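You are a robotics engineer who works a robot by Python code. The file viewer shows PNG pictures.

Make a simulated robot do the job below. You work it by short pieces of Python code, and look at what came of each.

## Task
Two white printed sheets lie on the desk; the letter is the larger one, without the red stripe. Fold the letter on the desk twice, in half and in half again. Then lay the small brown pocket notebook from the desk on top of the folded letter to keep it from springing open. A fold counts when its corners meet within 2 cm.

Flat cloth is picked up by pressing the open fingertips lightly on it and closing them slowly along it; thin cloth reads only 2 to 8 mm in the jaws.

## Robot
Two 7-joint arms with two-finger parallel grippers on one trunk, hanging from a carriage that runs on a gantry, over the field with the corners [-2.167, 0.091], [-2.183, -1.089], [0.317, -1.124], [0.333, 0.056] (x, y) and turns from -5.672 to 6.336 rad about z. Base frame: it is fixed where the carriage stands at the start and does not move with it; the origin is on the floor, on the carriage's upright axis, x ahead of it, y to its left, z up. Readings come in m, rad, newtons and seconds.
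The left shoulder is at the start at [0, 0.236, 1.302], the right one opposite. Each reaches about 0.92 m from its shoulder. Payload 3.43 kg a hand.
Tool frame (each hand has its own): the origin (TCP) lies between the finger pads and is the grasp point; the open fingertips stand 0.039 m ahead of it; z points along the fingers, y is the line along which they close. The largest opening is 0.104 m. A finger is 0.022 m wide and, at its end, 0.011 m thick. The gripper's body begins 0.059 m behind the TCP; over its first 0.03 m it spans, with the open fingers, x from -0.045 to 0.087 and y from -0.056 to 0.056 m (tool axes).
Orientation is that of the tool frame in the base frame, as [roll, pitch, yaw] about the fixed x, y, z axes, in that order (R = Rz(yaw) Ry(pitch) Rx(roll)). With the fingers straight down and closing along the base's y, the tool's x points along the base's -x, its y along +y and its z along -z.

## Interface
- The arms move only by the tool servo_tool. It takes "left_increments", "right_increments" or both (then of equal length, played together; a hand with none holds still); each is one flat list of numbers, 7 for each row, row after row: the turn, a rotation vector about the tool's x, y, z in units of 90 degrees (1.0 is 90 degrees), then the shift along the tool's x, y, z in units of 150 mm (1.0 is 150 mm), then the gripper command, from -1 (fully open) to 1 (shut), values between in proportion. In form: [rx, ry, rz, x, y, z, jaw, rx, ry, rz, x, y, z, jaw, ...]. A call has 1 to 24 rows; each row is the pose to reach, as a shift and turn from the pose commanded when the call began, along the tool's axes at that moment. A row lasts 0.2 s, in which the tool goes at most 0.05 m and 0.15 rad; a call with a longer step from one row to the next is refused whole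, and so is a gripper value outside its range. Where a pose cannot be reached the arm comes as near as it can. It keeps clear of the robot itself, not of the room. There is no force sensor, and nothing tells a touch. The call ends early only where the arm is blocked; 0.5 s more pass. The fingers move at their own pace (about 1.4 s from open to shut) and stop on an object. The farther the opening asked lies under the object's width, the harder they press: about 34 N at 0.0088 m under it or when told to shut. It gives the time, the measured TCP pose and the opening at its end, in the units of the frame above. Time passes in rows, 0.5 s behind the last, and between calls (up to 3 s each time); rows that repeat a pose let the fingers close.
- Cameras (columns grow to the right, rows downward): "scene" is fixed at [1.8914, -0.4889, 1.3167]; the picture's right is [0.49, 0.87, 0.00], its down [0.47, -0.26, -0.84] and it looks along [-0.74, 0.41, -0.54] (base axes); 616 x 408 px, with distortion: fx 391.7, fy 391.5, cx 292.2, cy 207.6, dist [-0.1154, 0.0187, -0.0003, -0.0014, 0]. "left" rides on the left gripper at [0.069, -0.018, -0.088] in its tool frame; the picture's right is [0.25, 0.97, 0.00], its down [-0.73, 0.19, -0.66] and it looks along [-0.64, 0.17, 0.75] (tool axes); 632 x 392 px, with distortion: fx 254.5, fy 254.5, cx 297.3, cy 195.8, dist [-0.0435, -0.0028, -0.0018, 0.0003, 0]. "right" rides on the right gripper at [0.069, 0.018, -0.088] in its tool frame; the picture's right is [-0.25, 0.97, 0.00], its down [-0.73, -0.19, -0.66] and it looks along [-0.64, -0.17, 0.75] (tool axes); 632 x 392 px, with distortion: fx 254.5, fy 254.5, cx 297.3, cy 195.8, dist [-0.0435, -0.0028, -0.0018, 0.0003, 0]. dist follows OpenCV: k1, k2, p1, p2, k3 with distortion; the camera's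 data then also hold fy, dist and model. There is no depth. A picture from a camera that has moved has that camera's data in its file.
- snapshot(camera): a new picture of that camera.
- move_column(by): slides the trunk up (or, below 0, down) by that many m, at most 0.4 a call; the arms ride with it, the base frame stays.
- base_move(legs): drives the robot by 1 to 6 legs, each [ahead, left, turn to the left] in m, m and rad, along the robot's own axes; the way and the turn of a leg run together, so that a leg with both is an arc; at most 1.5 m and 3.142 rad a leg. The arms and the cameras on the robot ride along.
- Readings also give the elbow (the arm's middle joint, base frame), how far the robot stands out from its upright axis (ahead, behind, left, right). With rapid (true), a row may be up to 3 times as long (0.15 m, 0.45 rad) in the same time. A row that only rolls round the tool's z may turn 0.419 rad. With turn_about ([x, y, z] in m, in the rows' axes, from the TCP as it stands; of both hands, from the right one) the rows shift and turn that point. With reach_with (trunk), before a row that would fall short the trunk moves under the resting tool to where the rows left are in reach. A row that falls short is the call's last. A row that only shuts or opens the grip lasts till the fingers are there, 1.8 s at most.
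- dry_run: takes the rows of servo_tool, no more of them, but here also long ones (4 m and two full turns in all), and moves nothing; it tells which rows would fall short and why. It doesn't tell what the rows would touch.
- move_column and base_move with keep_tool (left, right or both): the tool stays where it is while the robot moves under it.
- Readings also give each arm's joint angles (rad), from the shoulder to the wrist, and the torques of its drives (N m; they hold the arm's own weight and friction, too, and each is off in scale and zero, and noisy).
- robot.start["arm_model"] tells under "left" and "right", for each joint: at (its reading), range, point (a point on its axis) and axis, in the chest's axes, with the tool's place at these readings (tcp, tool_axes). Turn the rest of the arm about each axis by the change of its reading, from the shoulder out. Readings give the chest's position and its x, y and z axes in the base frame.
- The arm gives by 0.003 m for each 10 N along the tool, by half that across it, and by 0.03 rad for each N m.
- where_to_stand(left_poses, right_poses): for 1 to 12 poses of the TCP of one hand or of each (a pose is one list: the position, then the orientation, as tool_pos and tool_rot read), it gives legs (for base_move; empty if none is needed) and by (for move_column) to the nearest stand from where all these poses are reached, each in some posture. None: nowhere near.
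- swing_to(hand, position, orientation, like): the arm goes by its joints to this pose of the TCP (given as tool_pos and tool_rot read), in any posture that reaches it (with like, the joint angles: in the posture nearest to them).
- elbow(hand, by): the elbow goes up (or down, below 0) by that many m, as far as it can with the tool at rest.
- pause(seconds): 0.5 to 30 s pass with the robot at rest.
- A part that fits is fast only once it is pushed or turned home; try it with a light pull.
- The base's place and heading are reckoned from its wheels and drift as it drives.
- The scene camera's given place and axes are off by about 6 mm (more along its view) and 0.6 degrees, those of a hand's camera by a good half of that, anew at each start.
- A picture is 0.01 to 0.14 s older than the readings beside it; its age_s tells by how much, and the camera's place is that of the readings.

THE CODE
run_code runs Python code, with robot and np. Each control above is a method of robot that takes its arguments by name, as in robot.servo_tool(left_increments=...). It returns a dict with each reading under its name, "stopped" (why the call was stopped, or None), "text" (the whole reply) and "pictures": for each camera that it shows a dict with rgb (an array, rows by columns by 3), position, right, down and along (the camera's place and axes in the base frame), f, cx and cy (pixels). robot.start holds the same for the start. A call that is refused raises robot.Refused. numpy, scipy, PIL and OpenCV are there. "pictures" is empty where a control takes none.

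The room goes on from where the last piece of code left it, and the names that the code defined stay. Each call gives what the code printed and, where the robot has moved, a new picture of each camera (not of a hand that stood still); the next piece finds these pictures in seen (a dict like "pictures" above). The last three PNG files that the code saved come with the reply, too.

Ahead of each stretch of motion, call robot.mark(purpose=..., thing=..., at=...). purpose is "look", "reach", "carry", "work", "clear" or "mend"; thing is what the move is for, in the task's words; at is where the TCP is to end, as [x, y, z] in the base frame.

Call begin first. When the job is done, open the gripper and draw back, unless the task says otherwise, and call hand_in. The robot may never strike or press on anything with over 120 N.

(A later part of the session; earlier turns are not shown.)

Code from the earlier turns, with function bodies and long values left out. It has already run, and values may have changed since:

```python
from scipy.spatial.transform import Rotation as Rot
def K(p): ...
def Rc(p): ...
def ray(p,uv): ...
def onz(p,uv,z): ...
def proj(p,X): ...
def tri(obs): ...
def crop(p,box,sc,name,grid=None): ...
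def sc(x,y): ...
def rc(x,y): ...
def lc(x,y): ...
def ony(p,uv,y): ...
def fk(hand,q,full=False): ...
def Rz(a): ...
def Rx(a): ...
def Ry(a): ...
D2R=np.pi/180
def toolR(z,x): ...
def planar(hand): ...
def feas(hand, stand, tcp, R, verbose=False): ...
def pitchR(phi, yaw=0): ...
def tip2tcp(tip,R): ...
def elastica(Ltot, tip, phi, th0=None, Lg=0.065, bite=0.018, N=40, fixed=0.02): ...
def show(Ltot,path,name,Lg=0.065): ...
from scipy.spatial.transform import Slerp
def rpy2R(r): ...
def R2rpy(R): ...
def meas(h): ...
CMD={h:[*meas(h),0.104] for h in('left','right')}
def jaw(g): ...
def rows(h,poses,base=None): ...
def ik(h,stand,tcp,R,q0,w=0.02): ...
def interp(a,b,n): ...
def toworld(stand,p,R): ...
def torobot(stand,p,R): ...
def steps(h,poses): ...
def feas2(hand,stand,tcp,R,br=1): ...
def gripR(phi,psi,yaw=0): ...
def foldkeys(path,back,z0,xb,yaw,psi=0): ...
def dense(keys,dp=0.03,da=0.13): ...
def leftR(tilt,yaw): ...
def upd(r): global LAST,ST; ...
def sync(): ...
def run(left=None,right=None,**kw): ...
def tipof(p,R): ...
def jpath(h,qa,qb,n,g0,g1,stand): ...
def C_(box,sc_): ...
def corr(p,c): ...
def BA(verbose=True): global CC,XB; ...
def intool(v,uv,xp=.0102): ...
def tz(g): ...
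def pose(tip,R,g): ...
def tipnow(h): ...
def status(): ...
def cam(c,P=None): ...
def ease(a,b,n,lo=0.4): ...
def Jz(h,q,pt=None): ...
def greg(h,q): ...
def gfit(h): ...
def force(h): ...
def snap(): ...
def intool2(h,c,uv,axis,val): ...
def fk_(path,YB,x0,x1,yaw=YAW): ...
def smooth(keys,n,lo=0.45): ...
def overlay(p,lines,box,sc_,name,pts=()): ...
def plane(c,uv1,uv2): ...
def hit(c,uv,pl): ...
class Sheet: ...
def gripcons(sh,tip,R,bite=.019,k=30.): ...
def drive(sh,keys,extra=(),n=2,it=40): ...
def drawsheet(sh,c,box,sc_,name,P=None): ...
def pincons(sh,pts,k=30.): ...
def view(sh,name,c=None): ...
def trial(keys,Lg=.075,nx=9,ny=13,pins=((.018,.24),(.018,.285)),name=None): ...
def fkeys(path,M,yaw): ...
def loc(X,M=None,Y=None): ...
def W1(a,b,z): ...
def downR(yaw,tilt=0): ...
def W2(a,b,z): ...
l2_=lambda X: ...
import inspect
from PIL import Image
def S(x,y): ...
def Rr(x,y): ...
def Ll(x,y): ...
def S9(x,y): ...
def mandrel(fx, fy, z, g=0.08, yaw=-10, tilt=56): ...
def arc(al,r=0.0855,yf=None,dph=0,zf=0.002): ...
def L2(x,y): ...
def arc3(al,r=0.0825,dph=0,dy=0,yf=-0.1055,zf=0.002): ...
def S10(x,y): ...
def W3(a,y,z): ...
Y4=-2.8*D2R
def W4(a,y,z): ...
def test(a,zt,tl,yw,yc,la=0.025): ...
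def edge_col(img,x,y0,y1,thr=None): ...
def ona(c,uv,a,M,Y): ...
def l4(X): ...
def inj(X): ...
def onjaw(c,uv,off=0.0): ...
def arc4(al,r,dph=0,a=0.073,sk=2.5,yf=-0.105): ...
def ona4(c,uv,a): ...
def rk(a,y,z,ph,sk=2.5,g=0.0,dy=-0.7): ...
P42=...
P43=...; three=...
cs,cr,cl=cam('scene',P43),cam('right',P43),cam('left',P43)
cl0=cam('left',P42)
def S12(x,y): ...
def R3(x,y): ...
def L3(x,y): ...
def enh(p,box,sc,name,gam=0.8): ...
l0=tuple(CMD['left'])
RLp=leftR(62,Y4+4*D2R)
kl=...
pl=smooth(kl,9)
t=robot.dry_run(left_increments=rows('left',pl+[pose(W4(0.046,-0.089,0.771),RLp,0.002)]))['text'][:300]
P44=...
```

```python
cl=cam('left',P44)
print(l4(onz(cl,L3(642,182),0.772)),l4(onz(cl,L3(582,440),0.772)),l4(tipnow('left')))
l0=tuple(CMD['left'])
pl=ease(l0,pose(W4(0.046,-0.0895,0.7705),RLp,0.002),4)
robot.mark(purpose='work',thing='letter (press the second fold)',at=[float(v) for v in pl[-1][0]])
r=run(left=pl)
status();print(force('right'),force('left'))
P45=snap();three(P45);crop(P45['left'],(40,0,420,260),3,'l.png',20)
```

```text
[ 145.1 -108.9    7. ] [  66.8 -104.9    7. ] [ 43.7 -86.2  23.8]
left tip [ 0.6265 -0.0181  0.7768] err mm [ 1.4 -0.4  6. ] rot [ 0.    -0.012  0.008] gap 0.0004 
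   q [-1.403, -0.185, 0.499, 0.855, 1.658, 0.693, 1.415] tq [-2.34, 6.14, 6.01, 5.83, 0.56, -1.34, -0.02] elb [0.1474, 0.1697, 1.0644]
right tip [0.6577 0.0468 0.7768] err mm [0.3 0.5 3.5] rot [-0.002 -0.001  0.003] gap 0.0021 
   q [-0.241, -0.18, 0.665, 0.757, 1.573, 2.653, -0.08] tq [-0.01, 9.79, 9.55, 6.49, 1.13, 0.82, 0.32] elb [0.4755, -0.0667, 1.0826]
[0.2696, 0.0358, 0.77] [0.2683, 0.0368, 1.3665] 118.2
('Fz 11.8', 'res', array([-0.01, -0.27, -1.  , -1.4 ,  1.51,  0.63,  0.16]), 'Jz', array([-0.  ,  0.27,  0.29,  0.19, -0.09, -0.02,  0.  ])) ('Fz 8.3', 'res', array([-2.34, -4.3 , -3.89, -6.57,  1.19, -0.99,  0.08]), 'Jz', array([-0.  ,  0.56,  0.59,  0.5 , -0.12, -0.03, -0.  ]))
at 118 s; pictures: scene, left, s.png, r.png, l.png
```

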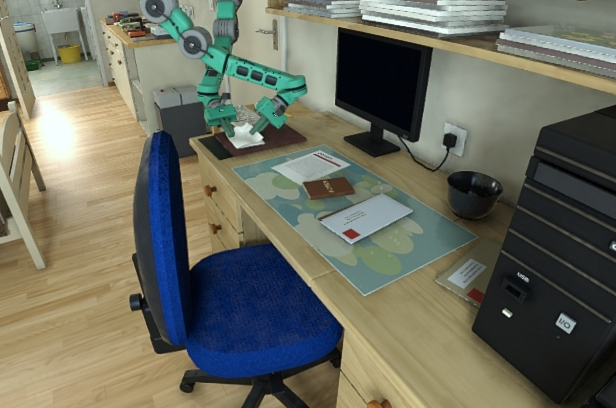

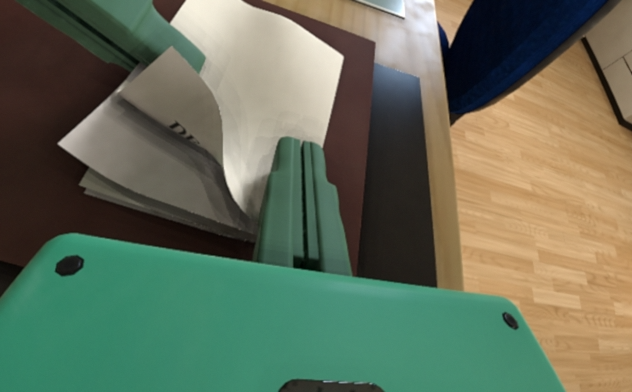

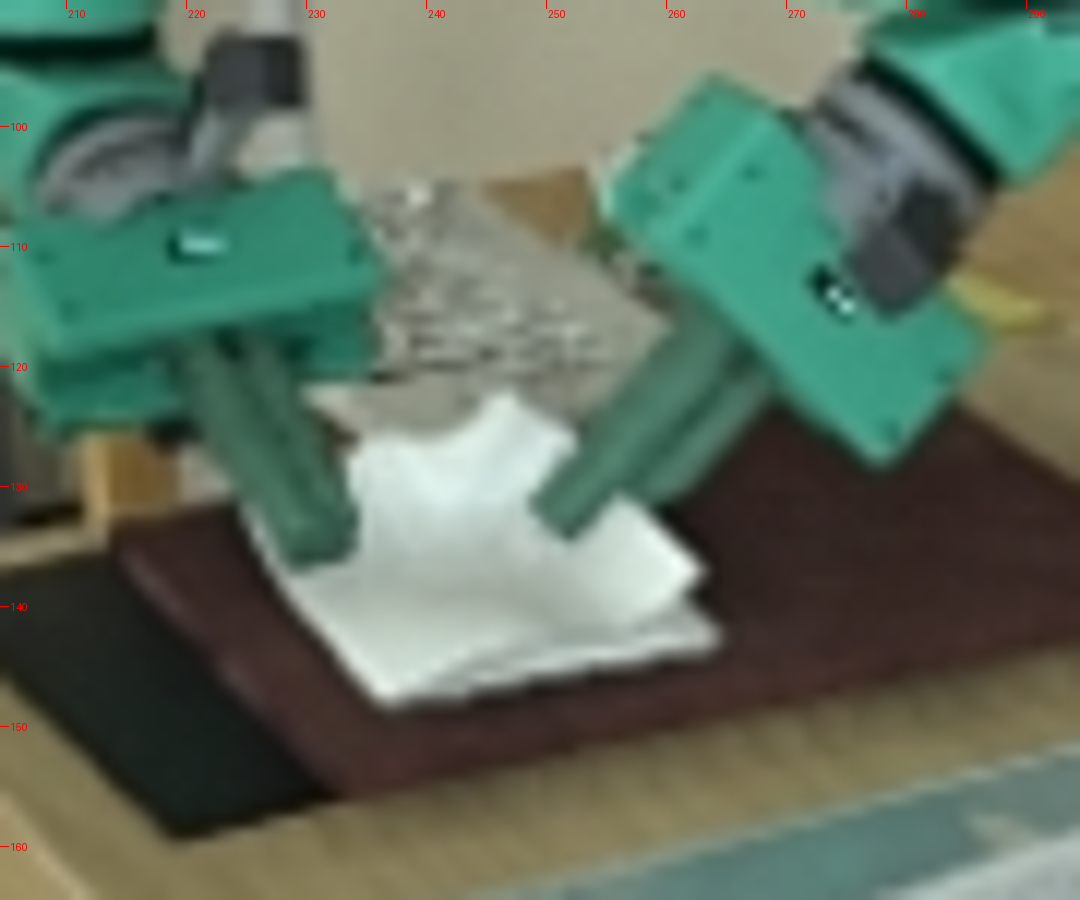

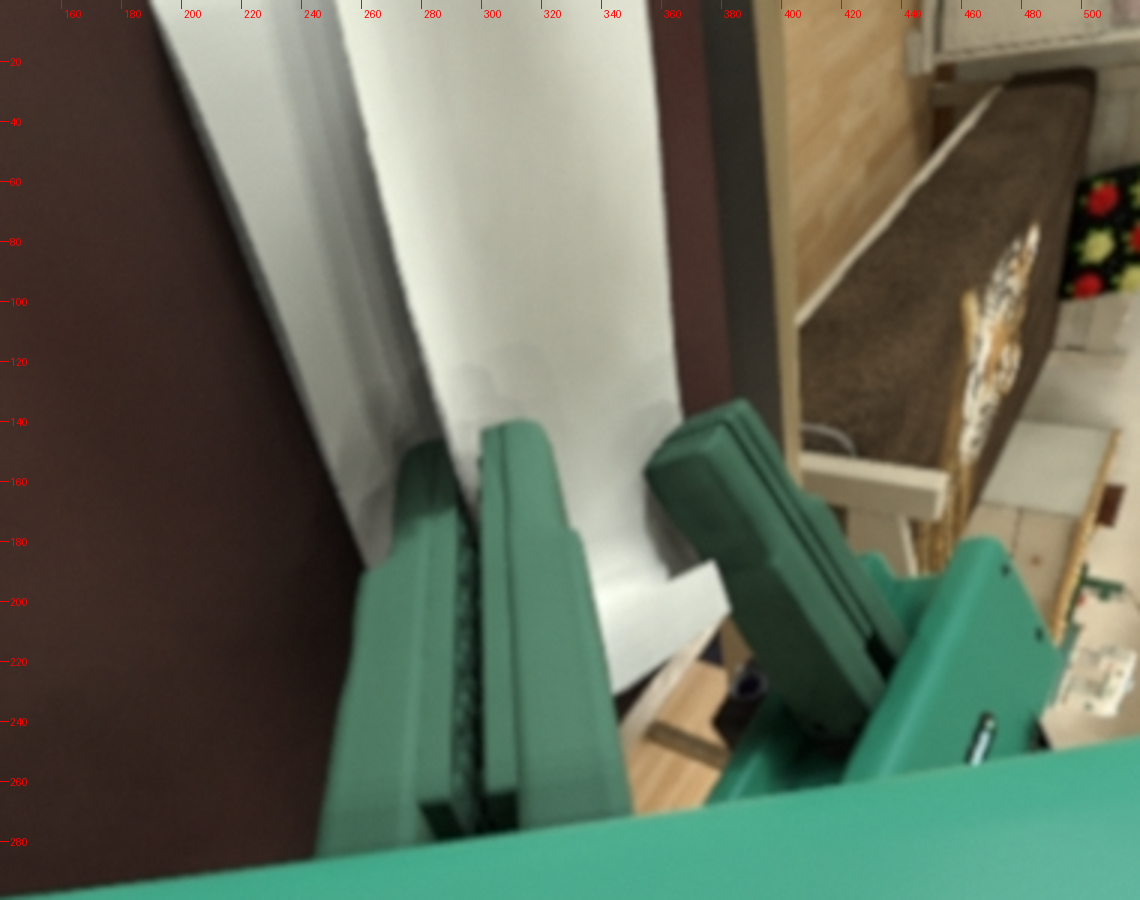

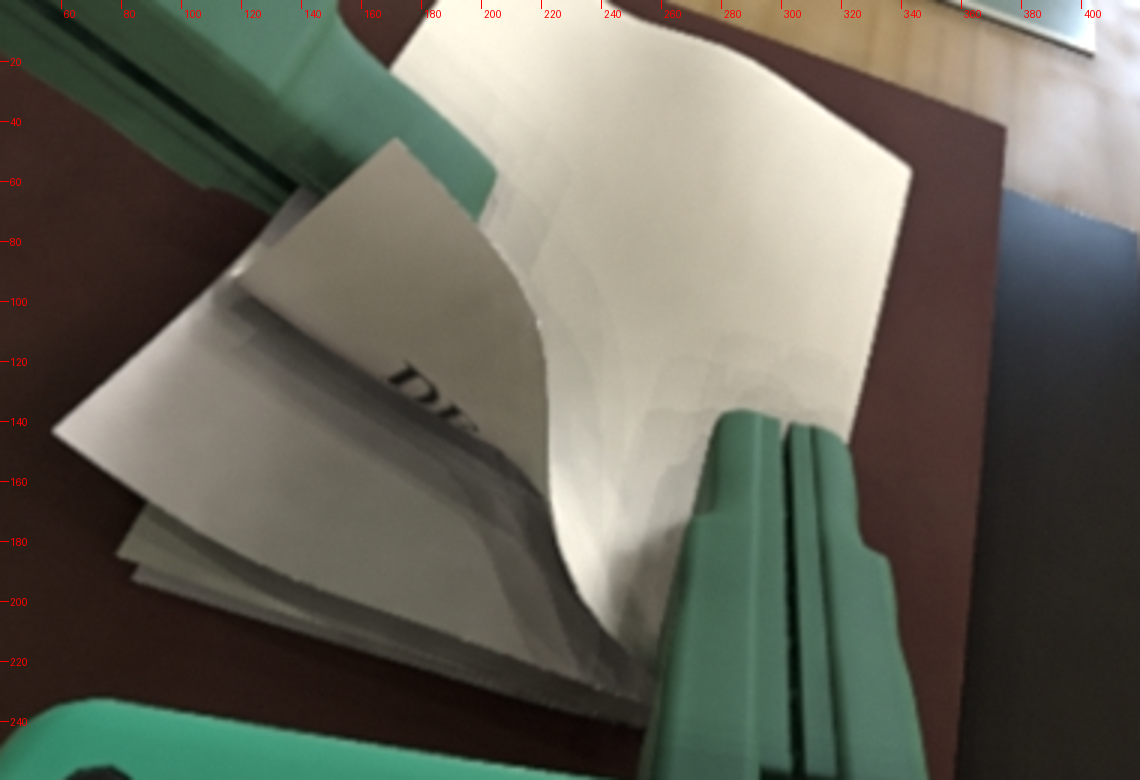

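```python
r0=tuple(CMD['right'])
k1=(r0[0]+[0,0,0.008],r0[1],0.012)
k2=(k1[0]+Rz(Y4)@[0.002,0.018,0.010],r0[1],0.012)
k3=pose(W4(0.088,0.006,0.828),pitchR(126,Y4),0.012)
pr=[k1,k1,k1]+smooth([k1,k2,k3],5)
t=robot.dry_run(right_increments=rows('right',pr))['text'][:300];print(t,steps('right',pr))
if t.startswith('every'):
    robot.mark(purpose='clear',thing='letter (let go of the flap)',at=[float(v) for v in pr[-1][0]])
    r=run(right=pr)
    status();print(force('left'))
    P46=snap()
    def three(P):
        crop(P['scene'],(205,90,295,165),12,'s.png',10)
        crop(P['right'],(140,0,520,300),3,'r.png',20)
        crop(P['left'],(40,0,420,260),3,'l.png',20)
    three(P46)
```

```text
every row is in reach (np.float64(0.0158), 0.0948)
left tip [ 0.6263 -0.019   0.7761] err mm [ 1.2 -1.2  5.2] rot [-0.003 -0.015  0.004] gap 0.0004 
   q [-1.403, -0.182, 0.497, 0.853, 1.656, 0.689, 1.421] tq [-0.94, 5.12, 5.49, 6.07, 0.59, -0.33, -0.09] elb [0.1487, 0.1721, 1.0687]
right tip [0.6714 0.0765 0.828 ] err mm [-0.5  1.   0.1] rot [ 0.004 -0.002  0.005] gap 0.012 
   q [-0.187, -0.354, 0.846, 0.991, 1.655, 2.681, -0.19] tq [1.16, 9.84, 11.53, 8.79, -0.32, 0.23, 0.14] elb [0.4627, -0.0904, 1.0919]
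[0.2696, 0.0358, 0.77] [0.2682, 0.037, 1.3662] 120.9
('Fz 9.6', 'res', array([-0.94, -5.35, -4.41, -6.33,  1.22,  0.02,  0.01]), 'Jz', array([-0.  ,  0.56,  0.59,  0.5 , -0.12, -0.03, -0.  ]))
at 121 s; pictures: scene, right, s.png, r.png, l.png
```

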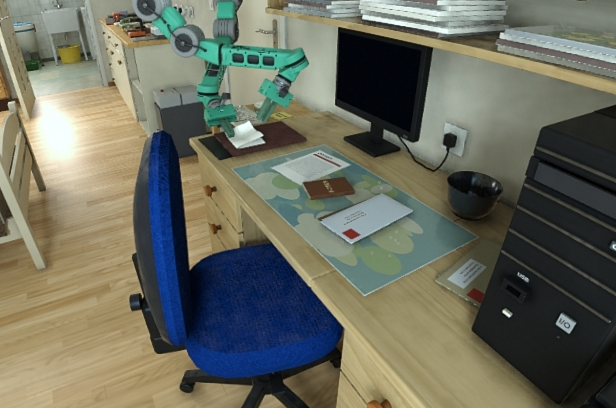

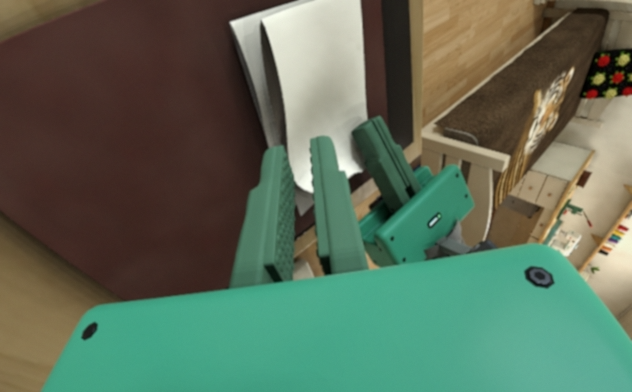

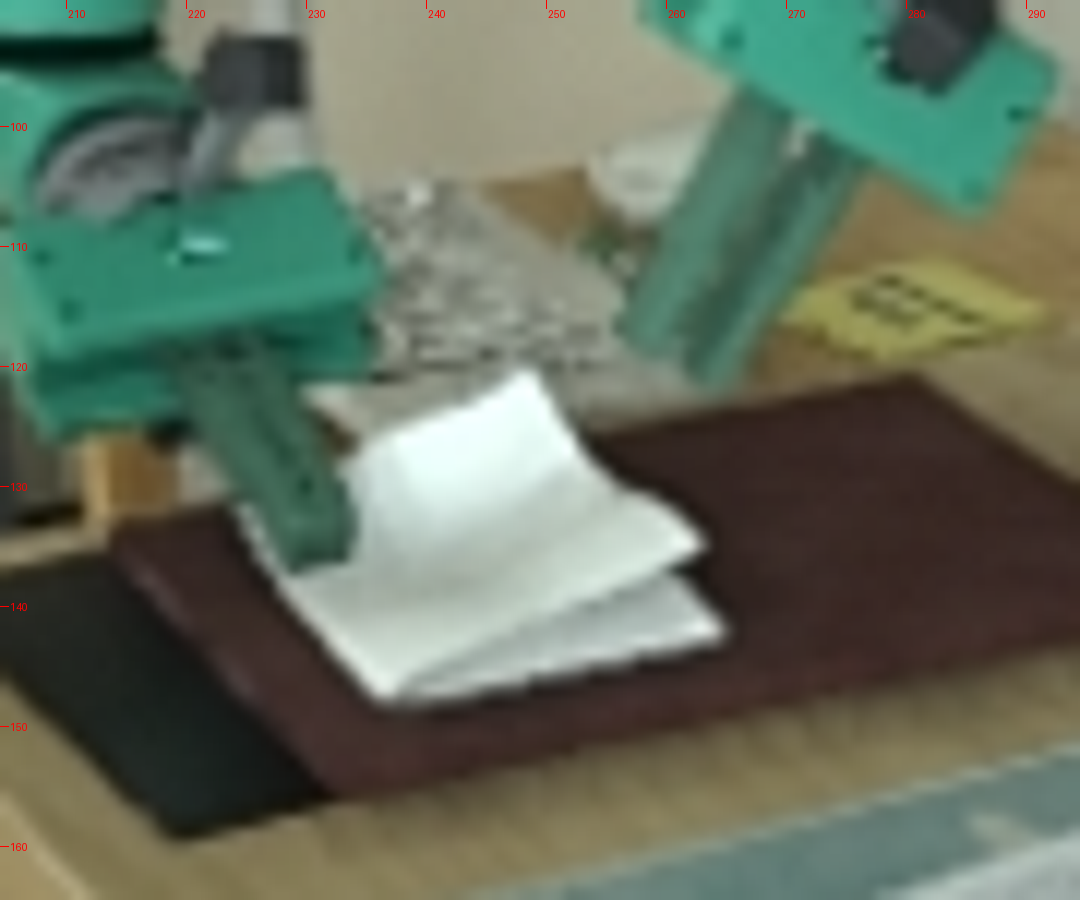

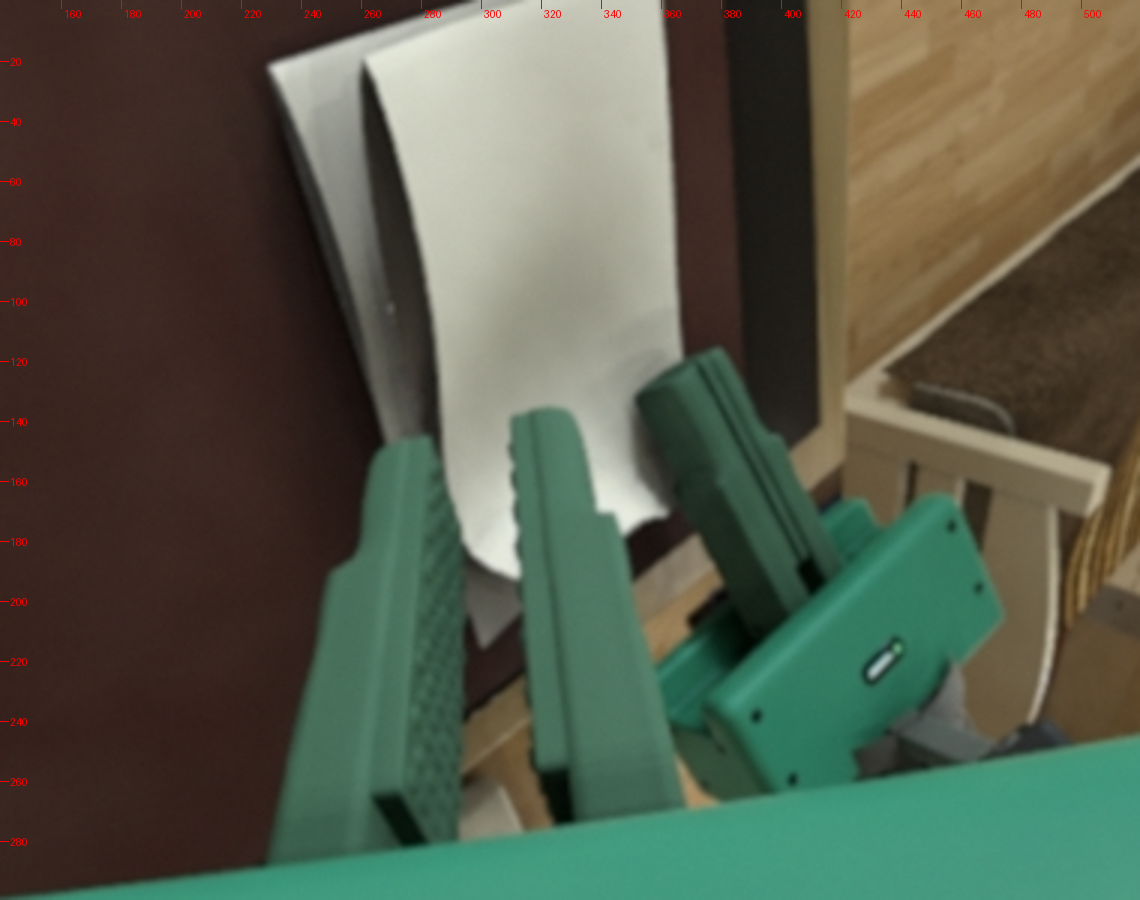

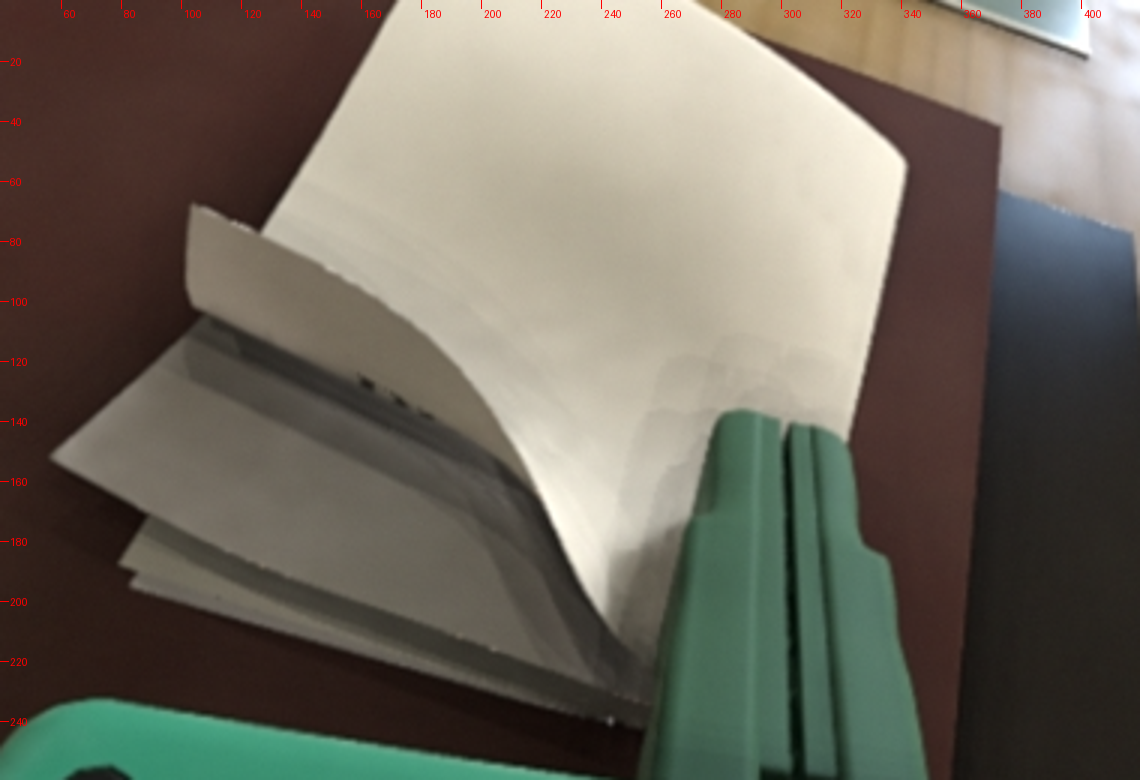

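```python
cs,cr,cl=cam('scene',P46),cam('right',P46),cam('left',P46)
def L4(x,y): return (40+x/3-.5,y/3-.5)
for n,o in dict(outer=[(cl,L4(192,205)),(cs,S12(527,370))],inner=[(cl,L4(50,457)),(cr,R3(483,650))],br=[(cs,S12(728,634)),(cr,R3(267,66))],fe=[(cs,S12(708,545)),(cr,R3(364,57))],nose=[(cs,S12(378,697)),(cl,L4(908,162))]).items():
    X,e=tri(o);print(n,l4(X),e)
print('bl',l4(onz(cl,L4(128,586),0.7645)),l4(onz(cl,L4(117,564),0.767)))
print('fold',l4(onz(cl,L4(850,440),0.767)),l4(onz(cr,R3(662,5),0.768)),l4(onz(cr,R3(683,355),0.768)),l4(onz(cs,S12(245,520),0.770)))
for uv in [(260,232),(330,267),(400,315),(470,380),(520,475),(560,550),(610,625),(650,670)]:
    o,d=ray(cl,L4(*uv));print(uv,[tuple(ona4(cl,L4(*uv),a).round().astype(int).tolist()) for a in (0.005,0.015,0.025,0.035)])
```

```text
outer [ 35.7 -18.2  49. ] [0.0005, 0.0005]
inner [12.3  0.2 23.9] [0.0001, 0.0001]
br [151.7  -5.8   3.7] [0.0013, 0.0013]
fe [149.7 -10.5  31.9] [0.0018, 0.0018]
nose [ 144.4 -108.4    2.1] [0.0013, 0.0013]
bl [ 4.3 -1.  -0.5] [6.5 0.4 2. ]
fold [  64.5 -105.     2. ] [ 135.7 -110.     3. ] [  44.9 -105.3    3. ] [   4.6 -102.1    5. ]
(260, 232) [(5, -53, 88), (15, -44, 75), (25, -35, 62), (35, -25, 49)]
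(330, 267) [(5, -56, 87), (15, -48, 73), (25, -40, 60), (35, -32, 46)]
(400, 315) [(5, -60, 84), (15, -53, 70), (25, -46, 56), (35, -39, 41)]
(470, 380) [(5, -63, 80), (15, -57, 64), (25, -52, 48), (35, -46, 32)]
(520, 475) [(5, -65, 69), (15, -61, 49), (25, -56, 29), (35, -52, 9)]
(560, 550) [(5, -68, 57), (15, -64, 32), (25, -61, 7), (35, -57, -18)]
(610, 625) [(5, -73, 39), (15, -72, 8), (25, -70, -24), (35, -68, -56)]
(650, 670) [(5, -79, 25), (15, -80, -13), (25, -80, -50), (35, -81, -87)]
at 121 s; pictures: none, as the robot has not moved
```

```python
YFo=Y4-2.5*D2R
def foldpt(a,ins,z): return W4(a,-0.1025-0.045*a+ins,z)
RD=downR(YFo-90*D2R);g=0.033
r0=tuple(CMD['right'])
mid=pose(W4(0.100,-0.045,0.835),Slerp([0,1],Rot.from_matrix([r0[1],RD]))(0.55).as_matrix(),0.026)
a1=pose(foldpt(0.095,0.009,0.800),RD,g);d1=pose(foldpt(0.095,0.009,0.7585),RD,g)
u1=pose(foldpt(0.095,0.009,0.777),RD,g);u2=pose(foldpt(0.118,0.009,0.777),RD,g);d2=pose(foldpt(0.118,0.009,0.7585),RD,g)
pr=smooth([r0,mid,a1],14)+[pose(foldpt(0.095,0.009,0.782),RD,g),pose(foldpt(0.095,0.009,0.768),RD,g),d1,d1]+[u1,u2,pose(foldpt(0.118,0.009,0.768),RD,g),d2]
t=robot.dry_run(right_increments=rows('right',pr))['text'][:300];print(t,steps('right',pr))
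if t.startswith('every'):
    robot.mark(purpose='work',thing='letter (crease the second fold)',at=[float(v) for v in pr[-1][0]])
    r=run(right=pr)
    status();print(force('left'),force('right'))
    P47=snap();three(P47);crop(P47['right'],(110,0,490,300),3,'r.png',20)
```

```text
every row is in reach (np.float64(0.023), 0.1359)
left tip [ 0.6273 -0.0203  0.777 ] err mm [ 2.2 -2.4  6.1] rot [-0.004 -0.016  0.001] gap 0.0004 
   q [-1.401, -0.176, 0.492, 0.85, 1.651, 0.686, 1.426] tq [-1.08, 4.87, 5.41, 5.58, 0.57, -0.35, -0.08] elb [0.151, 0.1703, 1.0655]
right tip [ 0.698  -0.0292  0.7675] err mm [1.6 1.2 9. ] rot [0.012 0.009 0.002] gap 0.0327 
   q [0.407, -0.536, 0.269, 1.791, 2.569, 1.852, 1.436] tq [1.03, 0.41, 2.31, 3.12, -0.41, -1.2, 0.18] elb [0.349, -0.1654, 1.0635]
[0.2695, 0.0358, 0.77] [0.2683, 0.0367, 1.3667] 125.6
('Fz 9.9', 'res', array([-1.08, -5.65, -4.49, -6.81,  1.19, -0.01,  0.02]), 'Jz', array([-0.  ,  0.56,  0.59,  0.5 , -0.12, -0.03, -0.  ])) ('Fz 14.2', 'res', array([ 1.03, -2.68, -4.74, -6.31, -0.53, -1.5 ,  0.02]), 'Jz', array([-0.  ,  0.28,  0.37,  0.37,  0.  ,  0.  , -0.  ]))
at 126 s; pictures: scene, right, s.png, l.png, r.png
```

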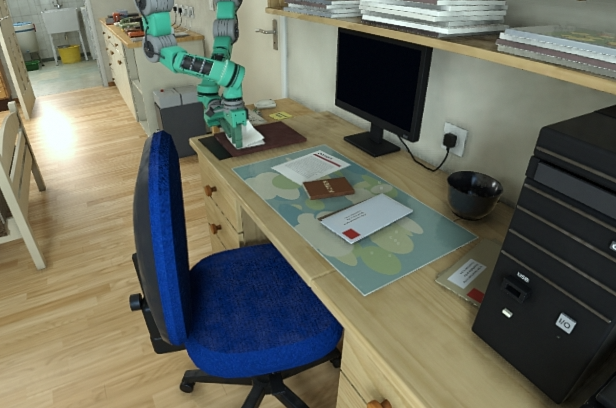

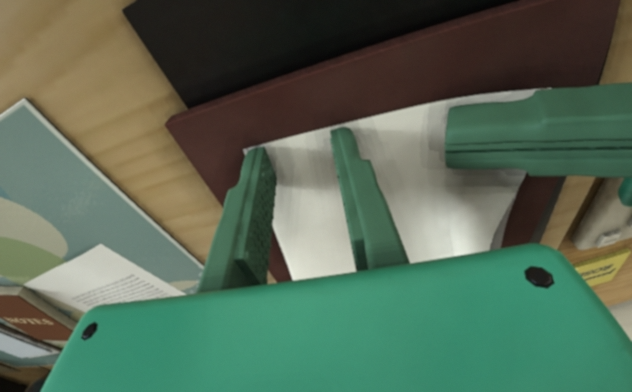

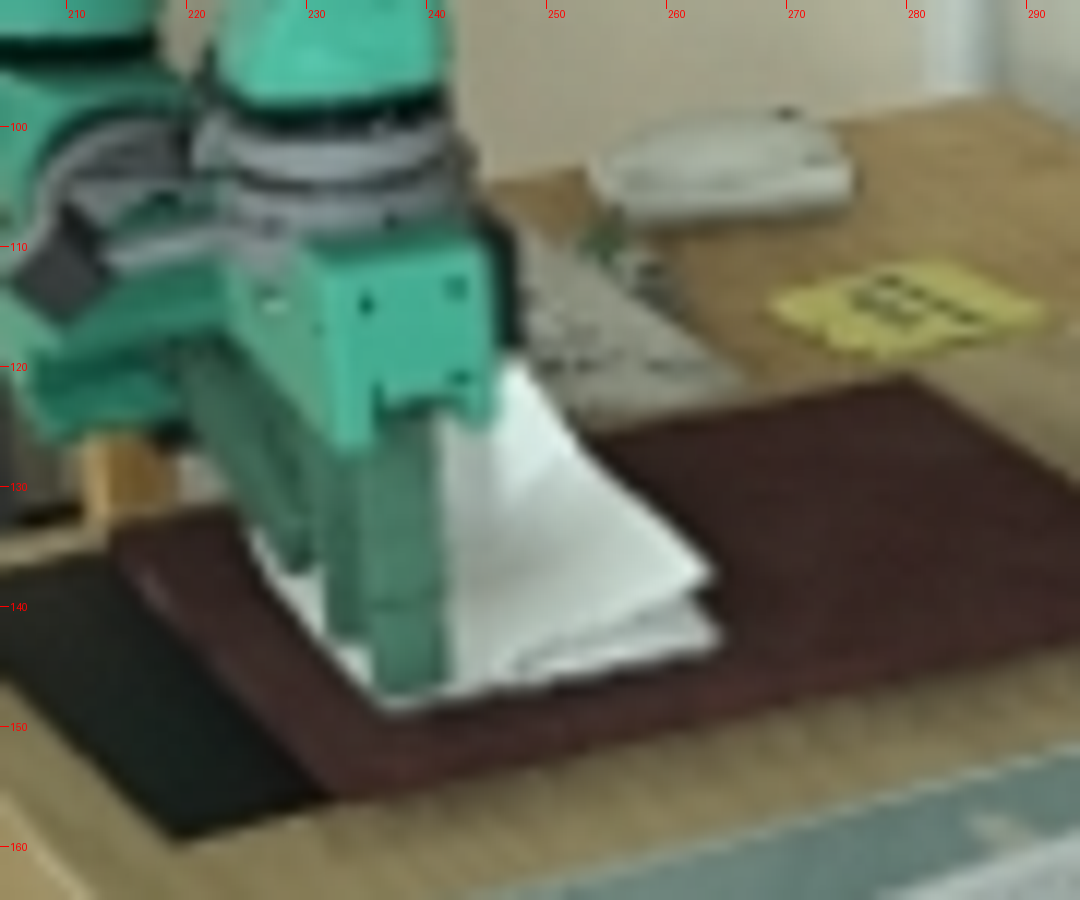

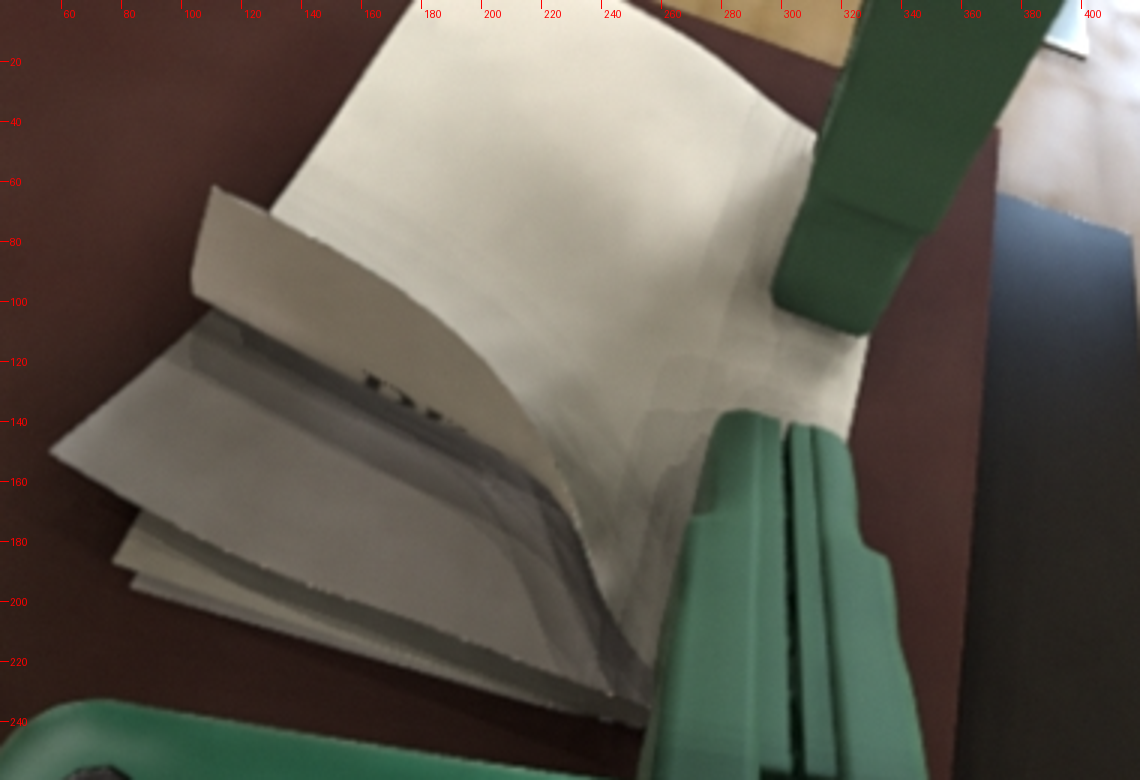

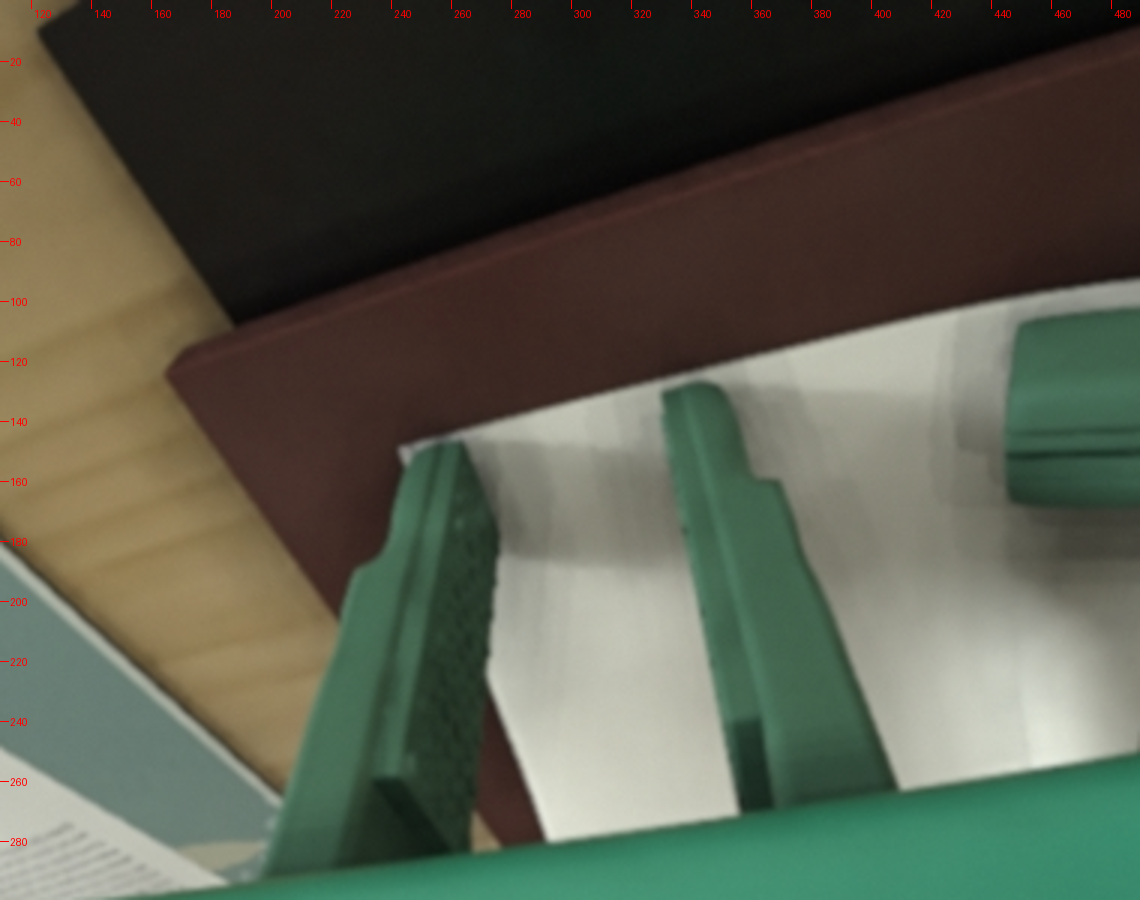

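```python
l0=tuple(CMD['left']);RLq=leftR(60,Y4)
k1=pose(W4(0.049,-0.089,0.785),RLp,0.002)
k2=pose(W4(0.054,-0.072,0.787),RLq,0.034)
k3=pose(W4(0.046,-0.056,0.787),RLq,0.064)
k4=pose(W4(0.024,-0.053,0.785),RLq,0.066)
pl=[interp(l0,k1,2)[0],k1]+smooth([k1,k2,k3,k4],10)
# the jaws follow later than the arm: give their order one row ahead
pl=[(p[0],p[1],pl[min(i+1,len(pl)-1)][2]) for i,p in enumerate(pl)]
t=robot.dry_run(left_increments=rows('left',pl))['text'][:300];print(t,steps('left',pl))
if t.startswith('every'):
    robot.mark(purpose='work',thing='letter (smooth the open corner down)',at=[float(v) for v in pl[-1][0]])
    r=run(left=pl)
    status();print(force('left'),force('right'))
    P48=snap();three(P48);crop(P48['right'],(250,0,630,300),3,'r.png',20);crop(P48['left'],(110,0,490,300),3,'l.png',20)
```

```text
every row is in reach (np.float64(0.0082), 0.0299)
left tip [0.6044 0.0194 0.7826] err mm [-0.5 -0.3 -2.4] rot [-0.001  0.001  0.002] gap 0.0653 
   q [-1.319, -0.475, 0.672, 1.021, 1.894, 0.56, 1.18] tq [0.18, 6.02, 8.99, 11.76, -0.37, -0.34, -0.22] elb [0.0995, 0.2077, 1.0732]
right tip [ 0.6989 -0.028   0.7682] err mm [2.5 2.4 9.7] rot [0.012 0.007 0.002] gap 0.0327 
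   q [0.407, -0.534, 0.271, 1.791, 2.569, 1.854, 1.436] tq [1.41, -1.21, 2.01, 3.18, -0.49, -0.72, 0.12] elb [0.3505, -0.1661, 1.0605]
[0.2696, 0.0358, 0.77] [0.2683, 0.0366, 1.3662] 129.0
('Fz 1.8', 'res', array([ 0.18, -1.44, -0.52, -0.91,  0.12,  0.22, -0.12]), 'Jz', array([-0.  ,  0.52,  0.59,  0.52, -0.09, -0.07, -0.  ])) ('Fz 15.7', 'res', array([ 1.41, -4.35, -5.08, -6.26, -0.61, -1.02, -0.04]), 'Jz', array([-0.  ,  0.29,  0.37,  0.37,  0.  ,  0.  , -0.  ]))
at 129 s; pictures: scene, left, s.png, r.png, l.png
```

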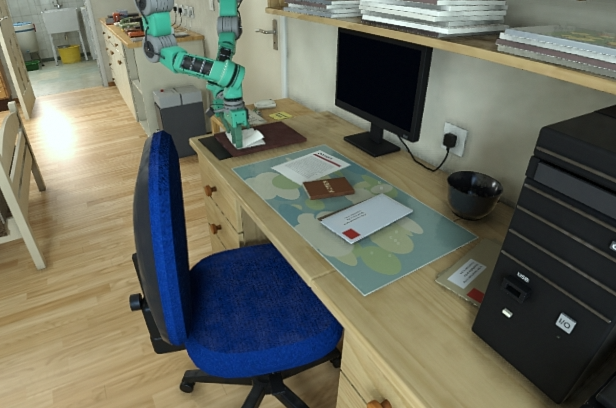

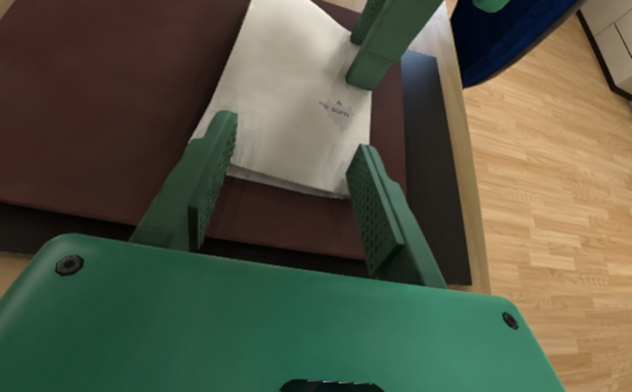

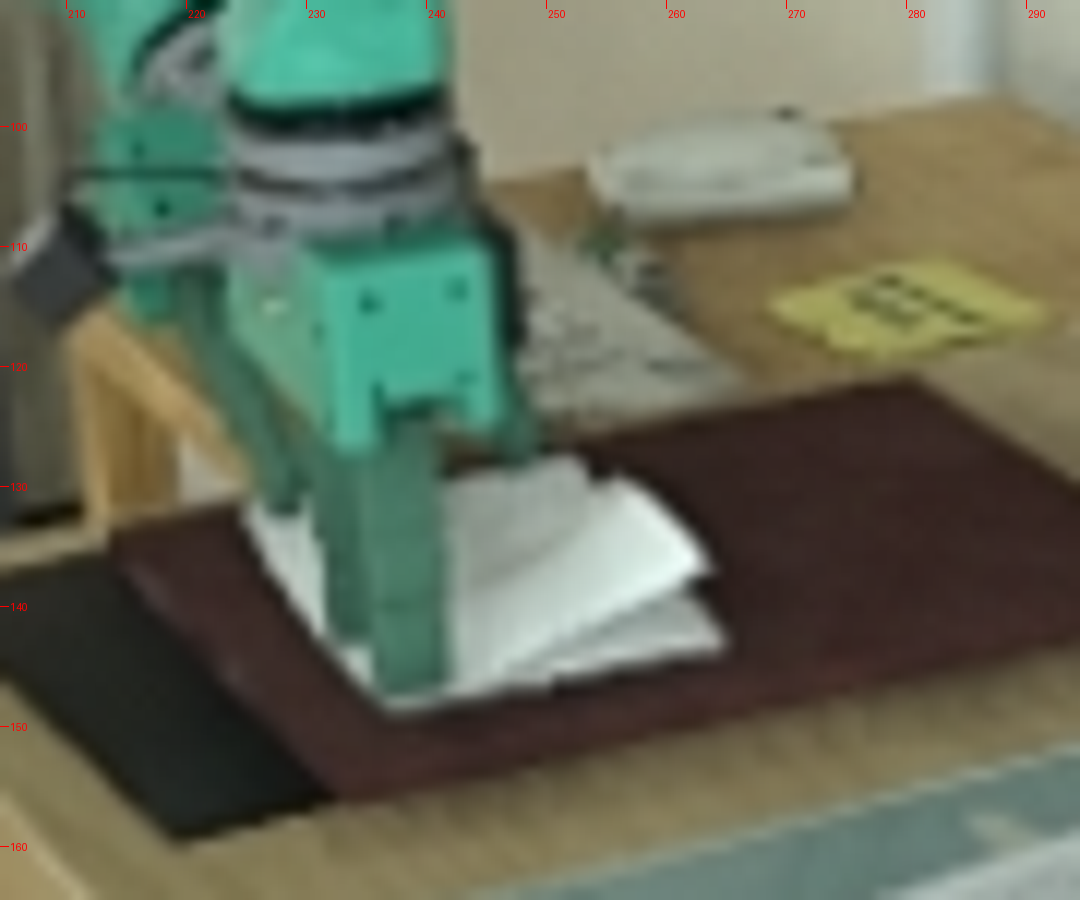

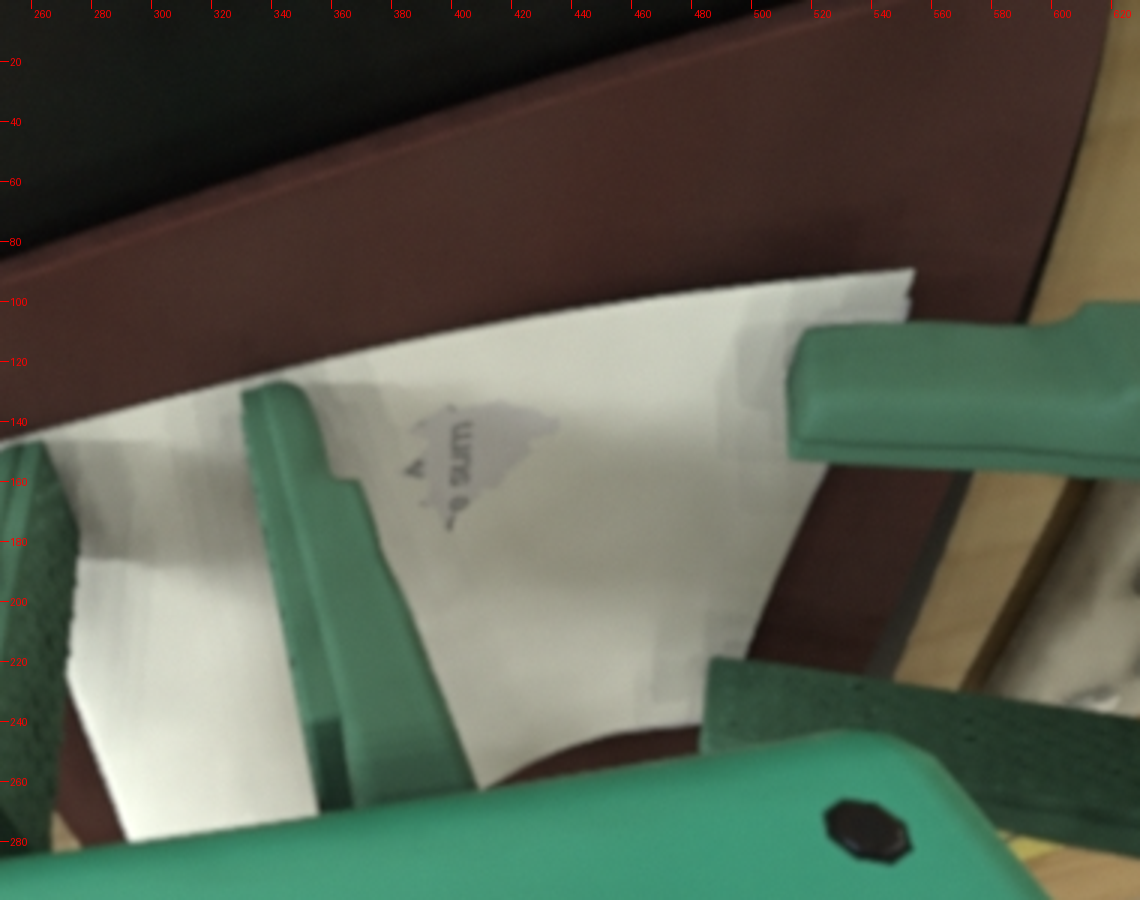

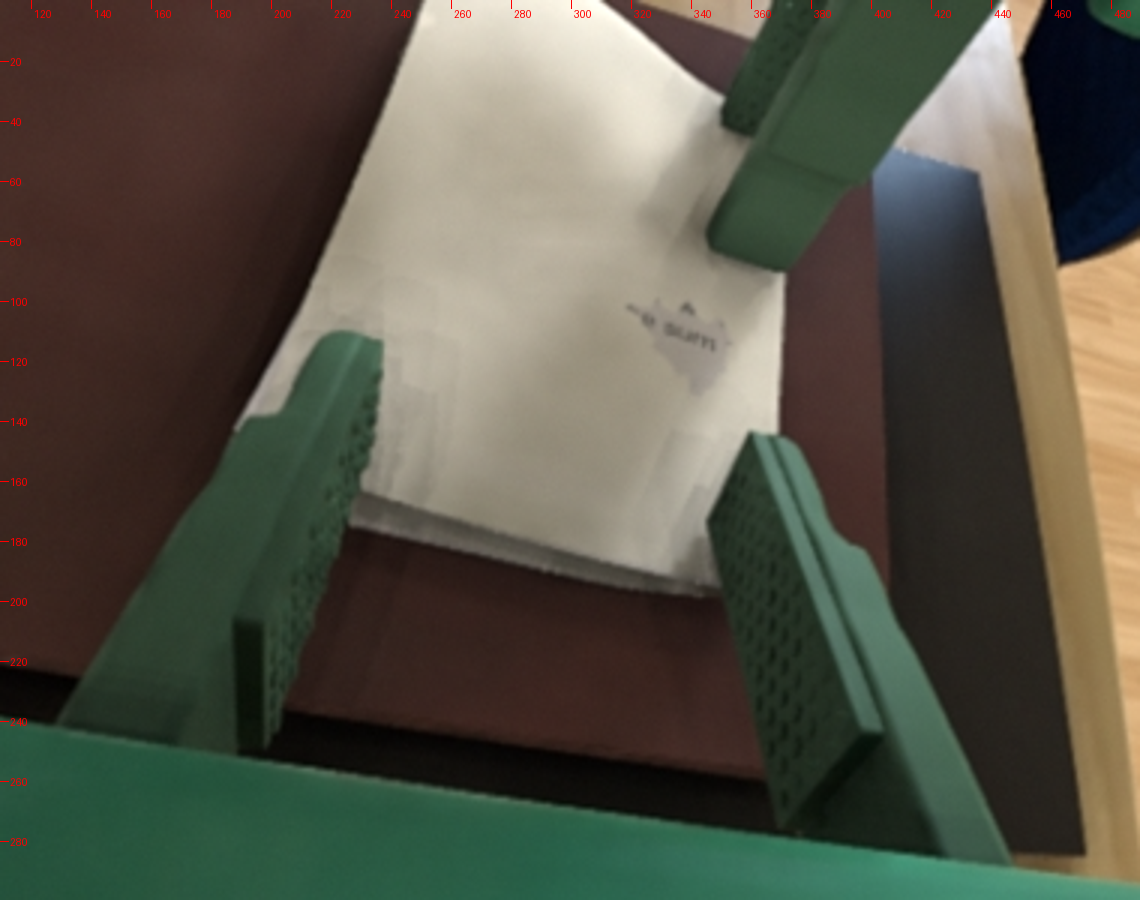

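```python
cs,cr,cl=cam('scene',P48),cam('right',P48),cam('left',P48)
crop(P48['scene'],(296,168,364,208),16,'s.png',5)
crop(P48['right'],(0,230,130,392),6,'r.png',10)
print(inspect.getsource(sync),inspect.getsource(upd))
print(robot.start.get('text','')[:1500])
```

```text
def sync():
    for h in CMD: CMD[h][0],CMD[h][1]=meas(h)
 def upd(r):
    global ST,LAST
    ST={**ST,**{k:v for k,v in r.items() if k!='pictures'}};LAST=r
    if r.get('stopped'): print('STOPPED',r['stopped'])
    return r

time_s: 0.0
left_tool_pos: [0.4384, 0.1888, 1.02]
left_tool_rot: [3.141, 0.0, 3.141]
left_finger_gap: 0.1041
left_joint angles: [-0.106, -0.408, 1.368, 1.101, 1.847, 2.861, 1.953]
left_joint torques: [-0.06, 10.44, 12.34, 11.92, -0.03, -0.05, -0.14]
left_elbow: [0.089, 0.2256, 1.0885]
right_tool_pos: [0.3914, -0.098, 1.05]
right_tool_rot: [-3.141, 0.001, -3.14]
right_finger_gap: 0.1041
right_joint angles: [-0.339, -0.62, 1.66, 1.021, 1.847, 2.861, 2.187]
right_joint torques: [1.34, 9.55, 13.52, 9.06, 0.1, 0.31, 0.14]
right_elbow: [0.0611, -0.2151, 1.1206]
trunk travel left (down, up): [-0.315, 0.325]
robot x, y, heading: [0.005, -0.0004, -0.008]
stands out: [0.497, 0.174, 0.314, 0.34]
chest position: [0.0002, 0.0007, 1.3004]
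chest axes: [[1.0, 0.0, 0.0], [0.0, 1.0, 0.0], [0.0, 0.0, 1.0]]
at 129 s; pictures: s.png, r.png
```

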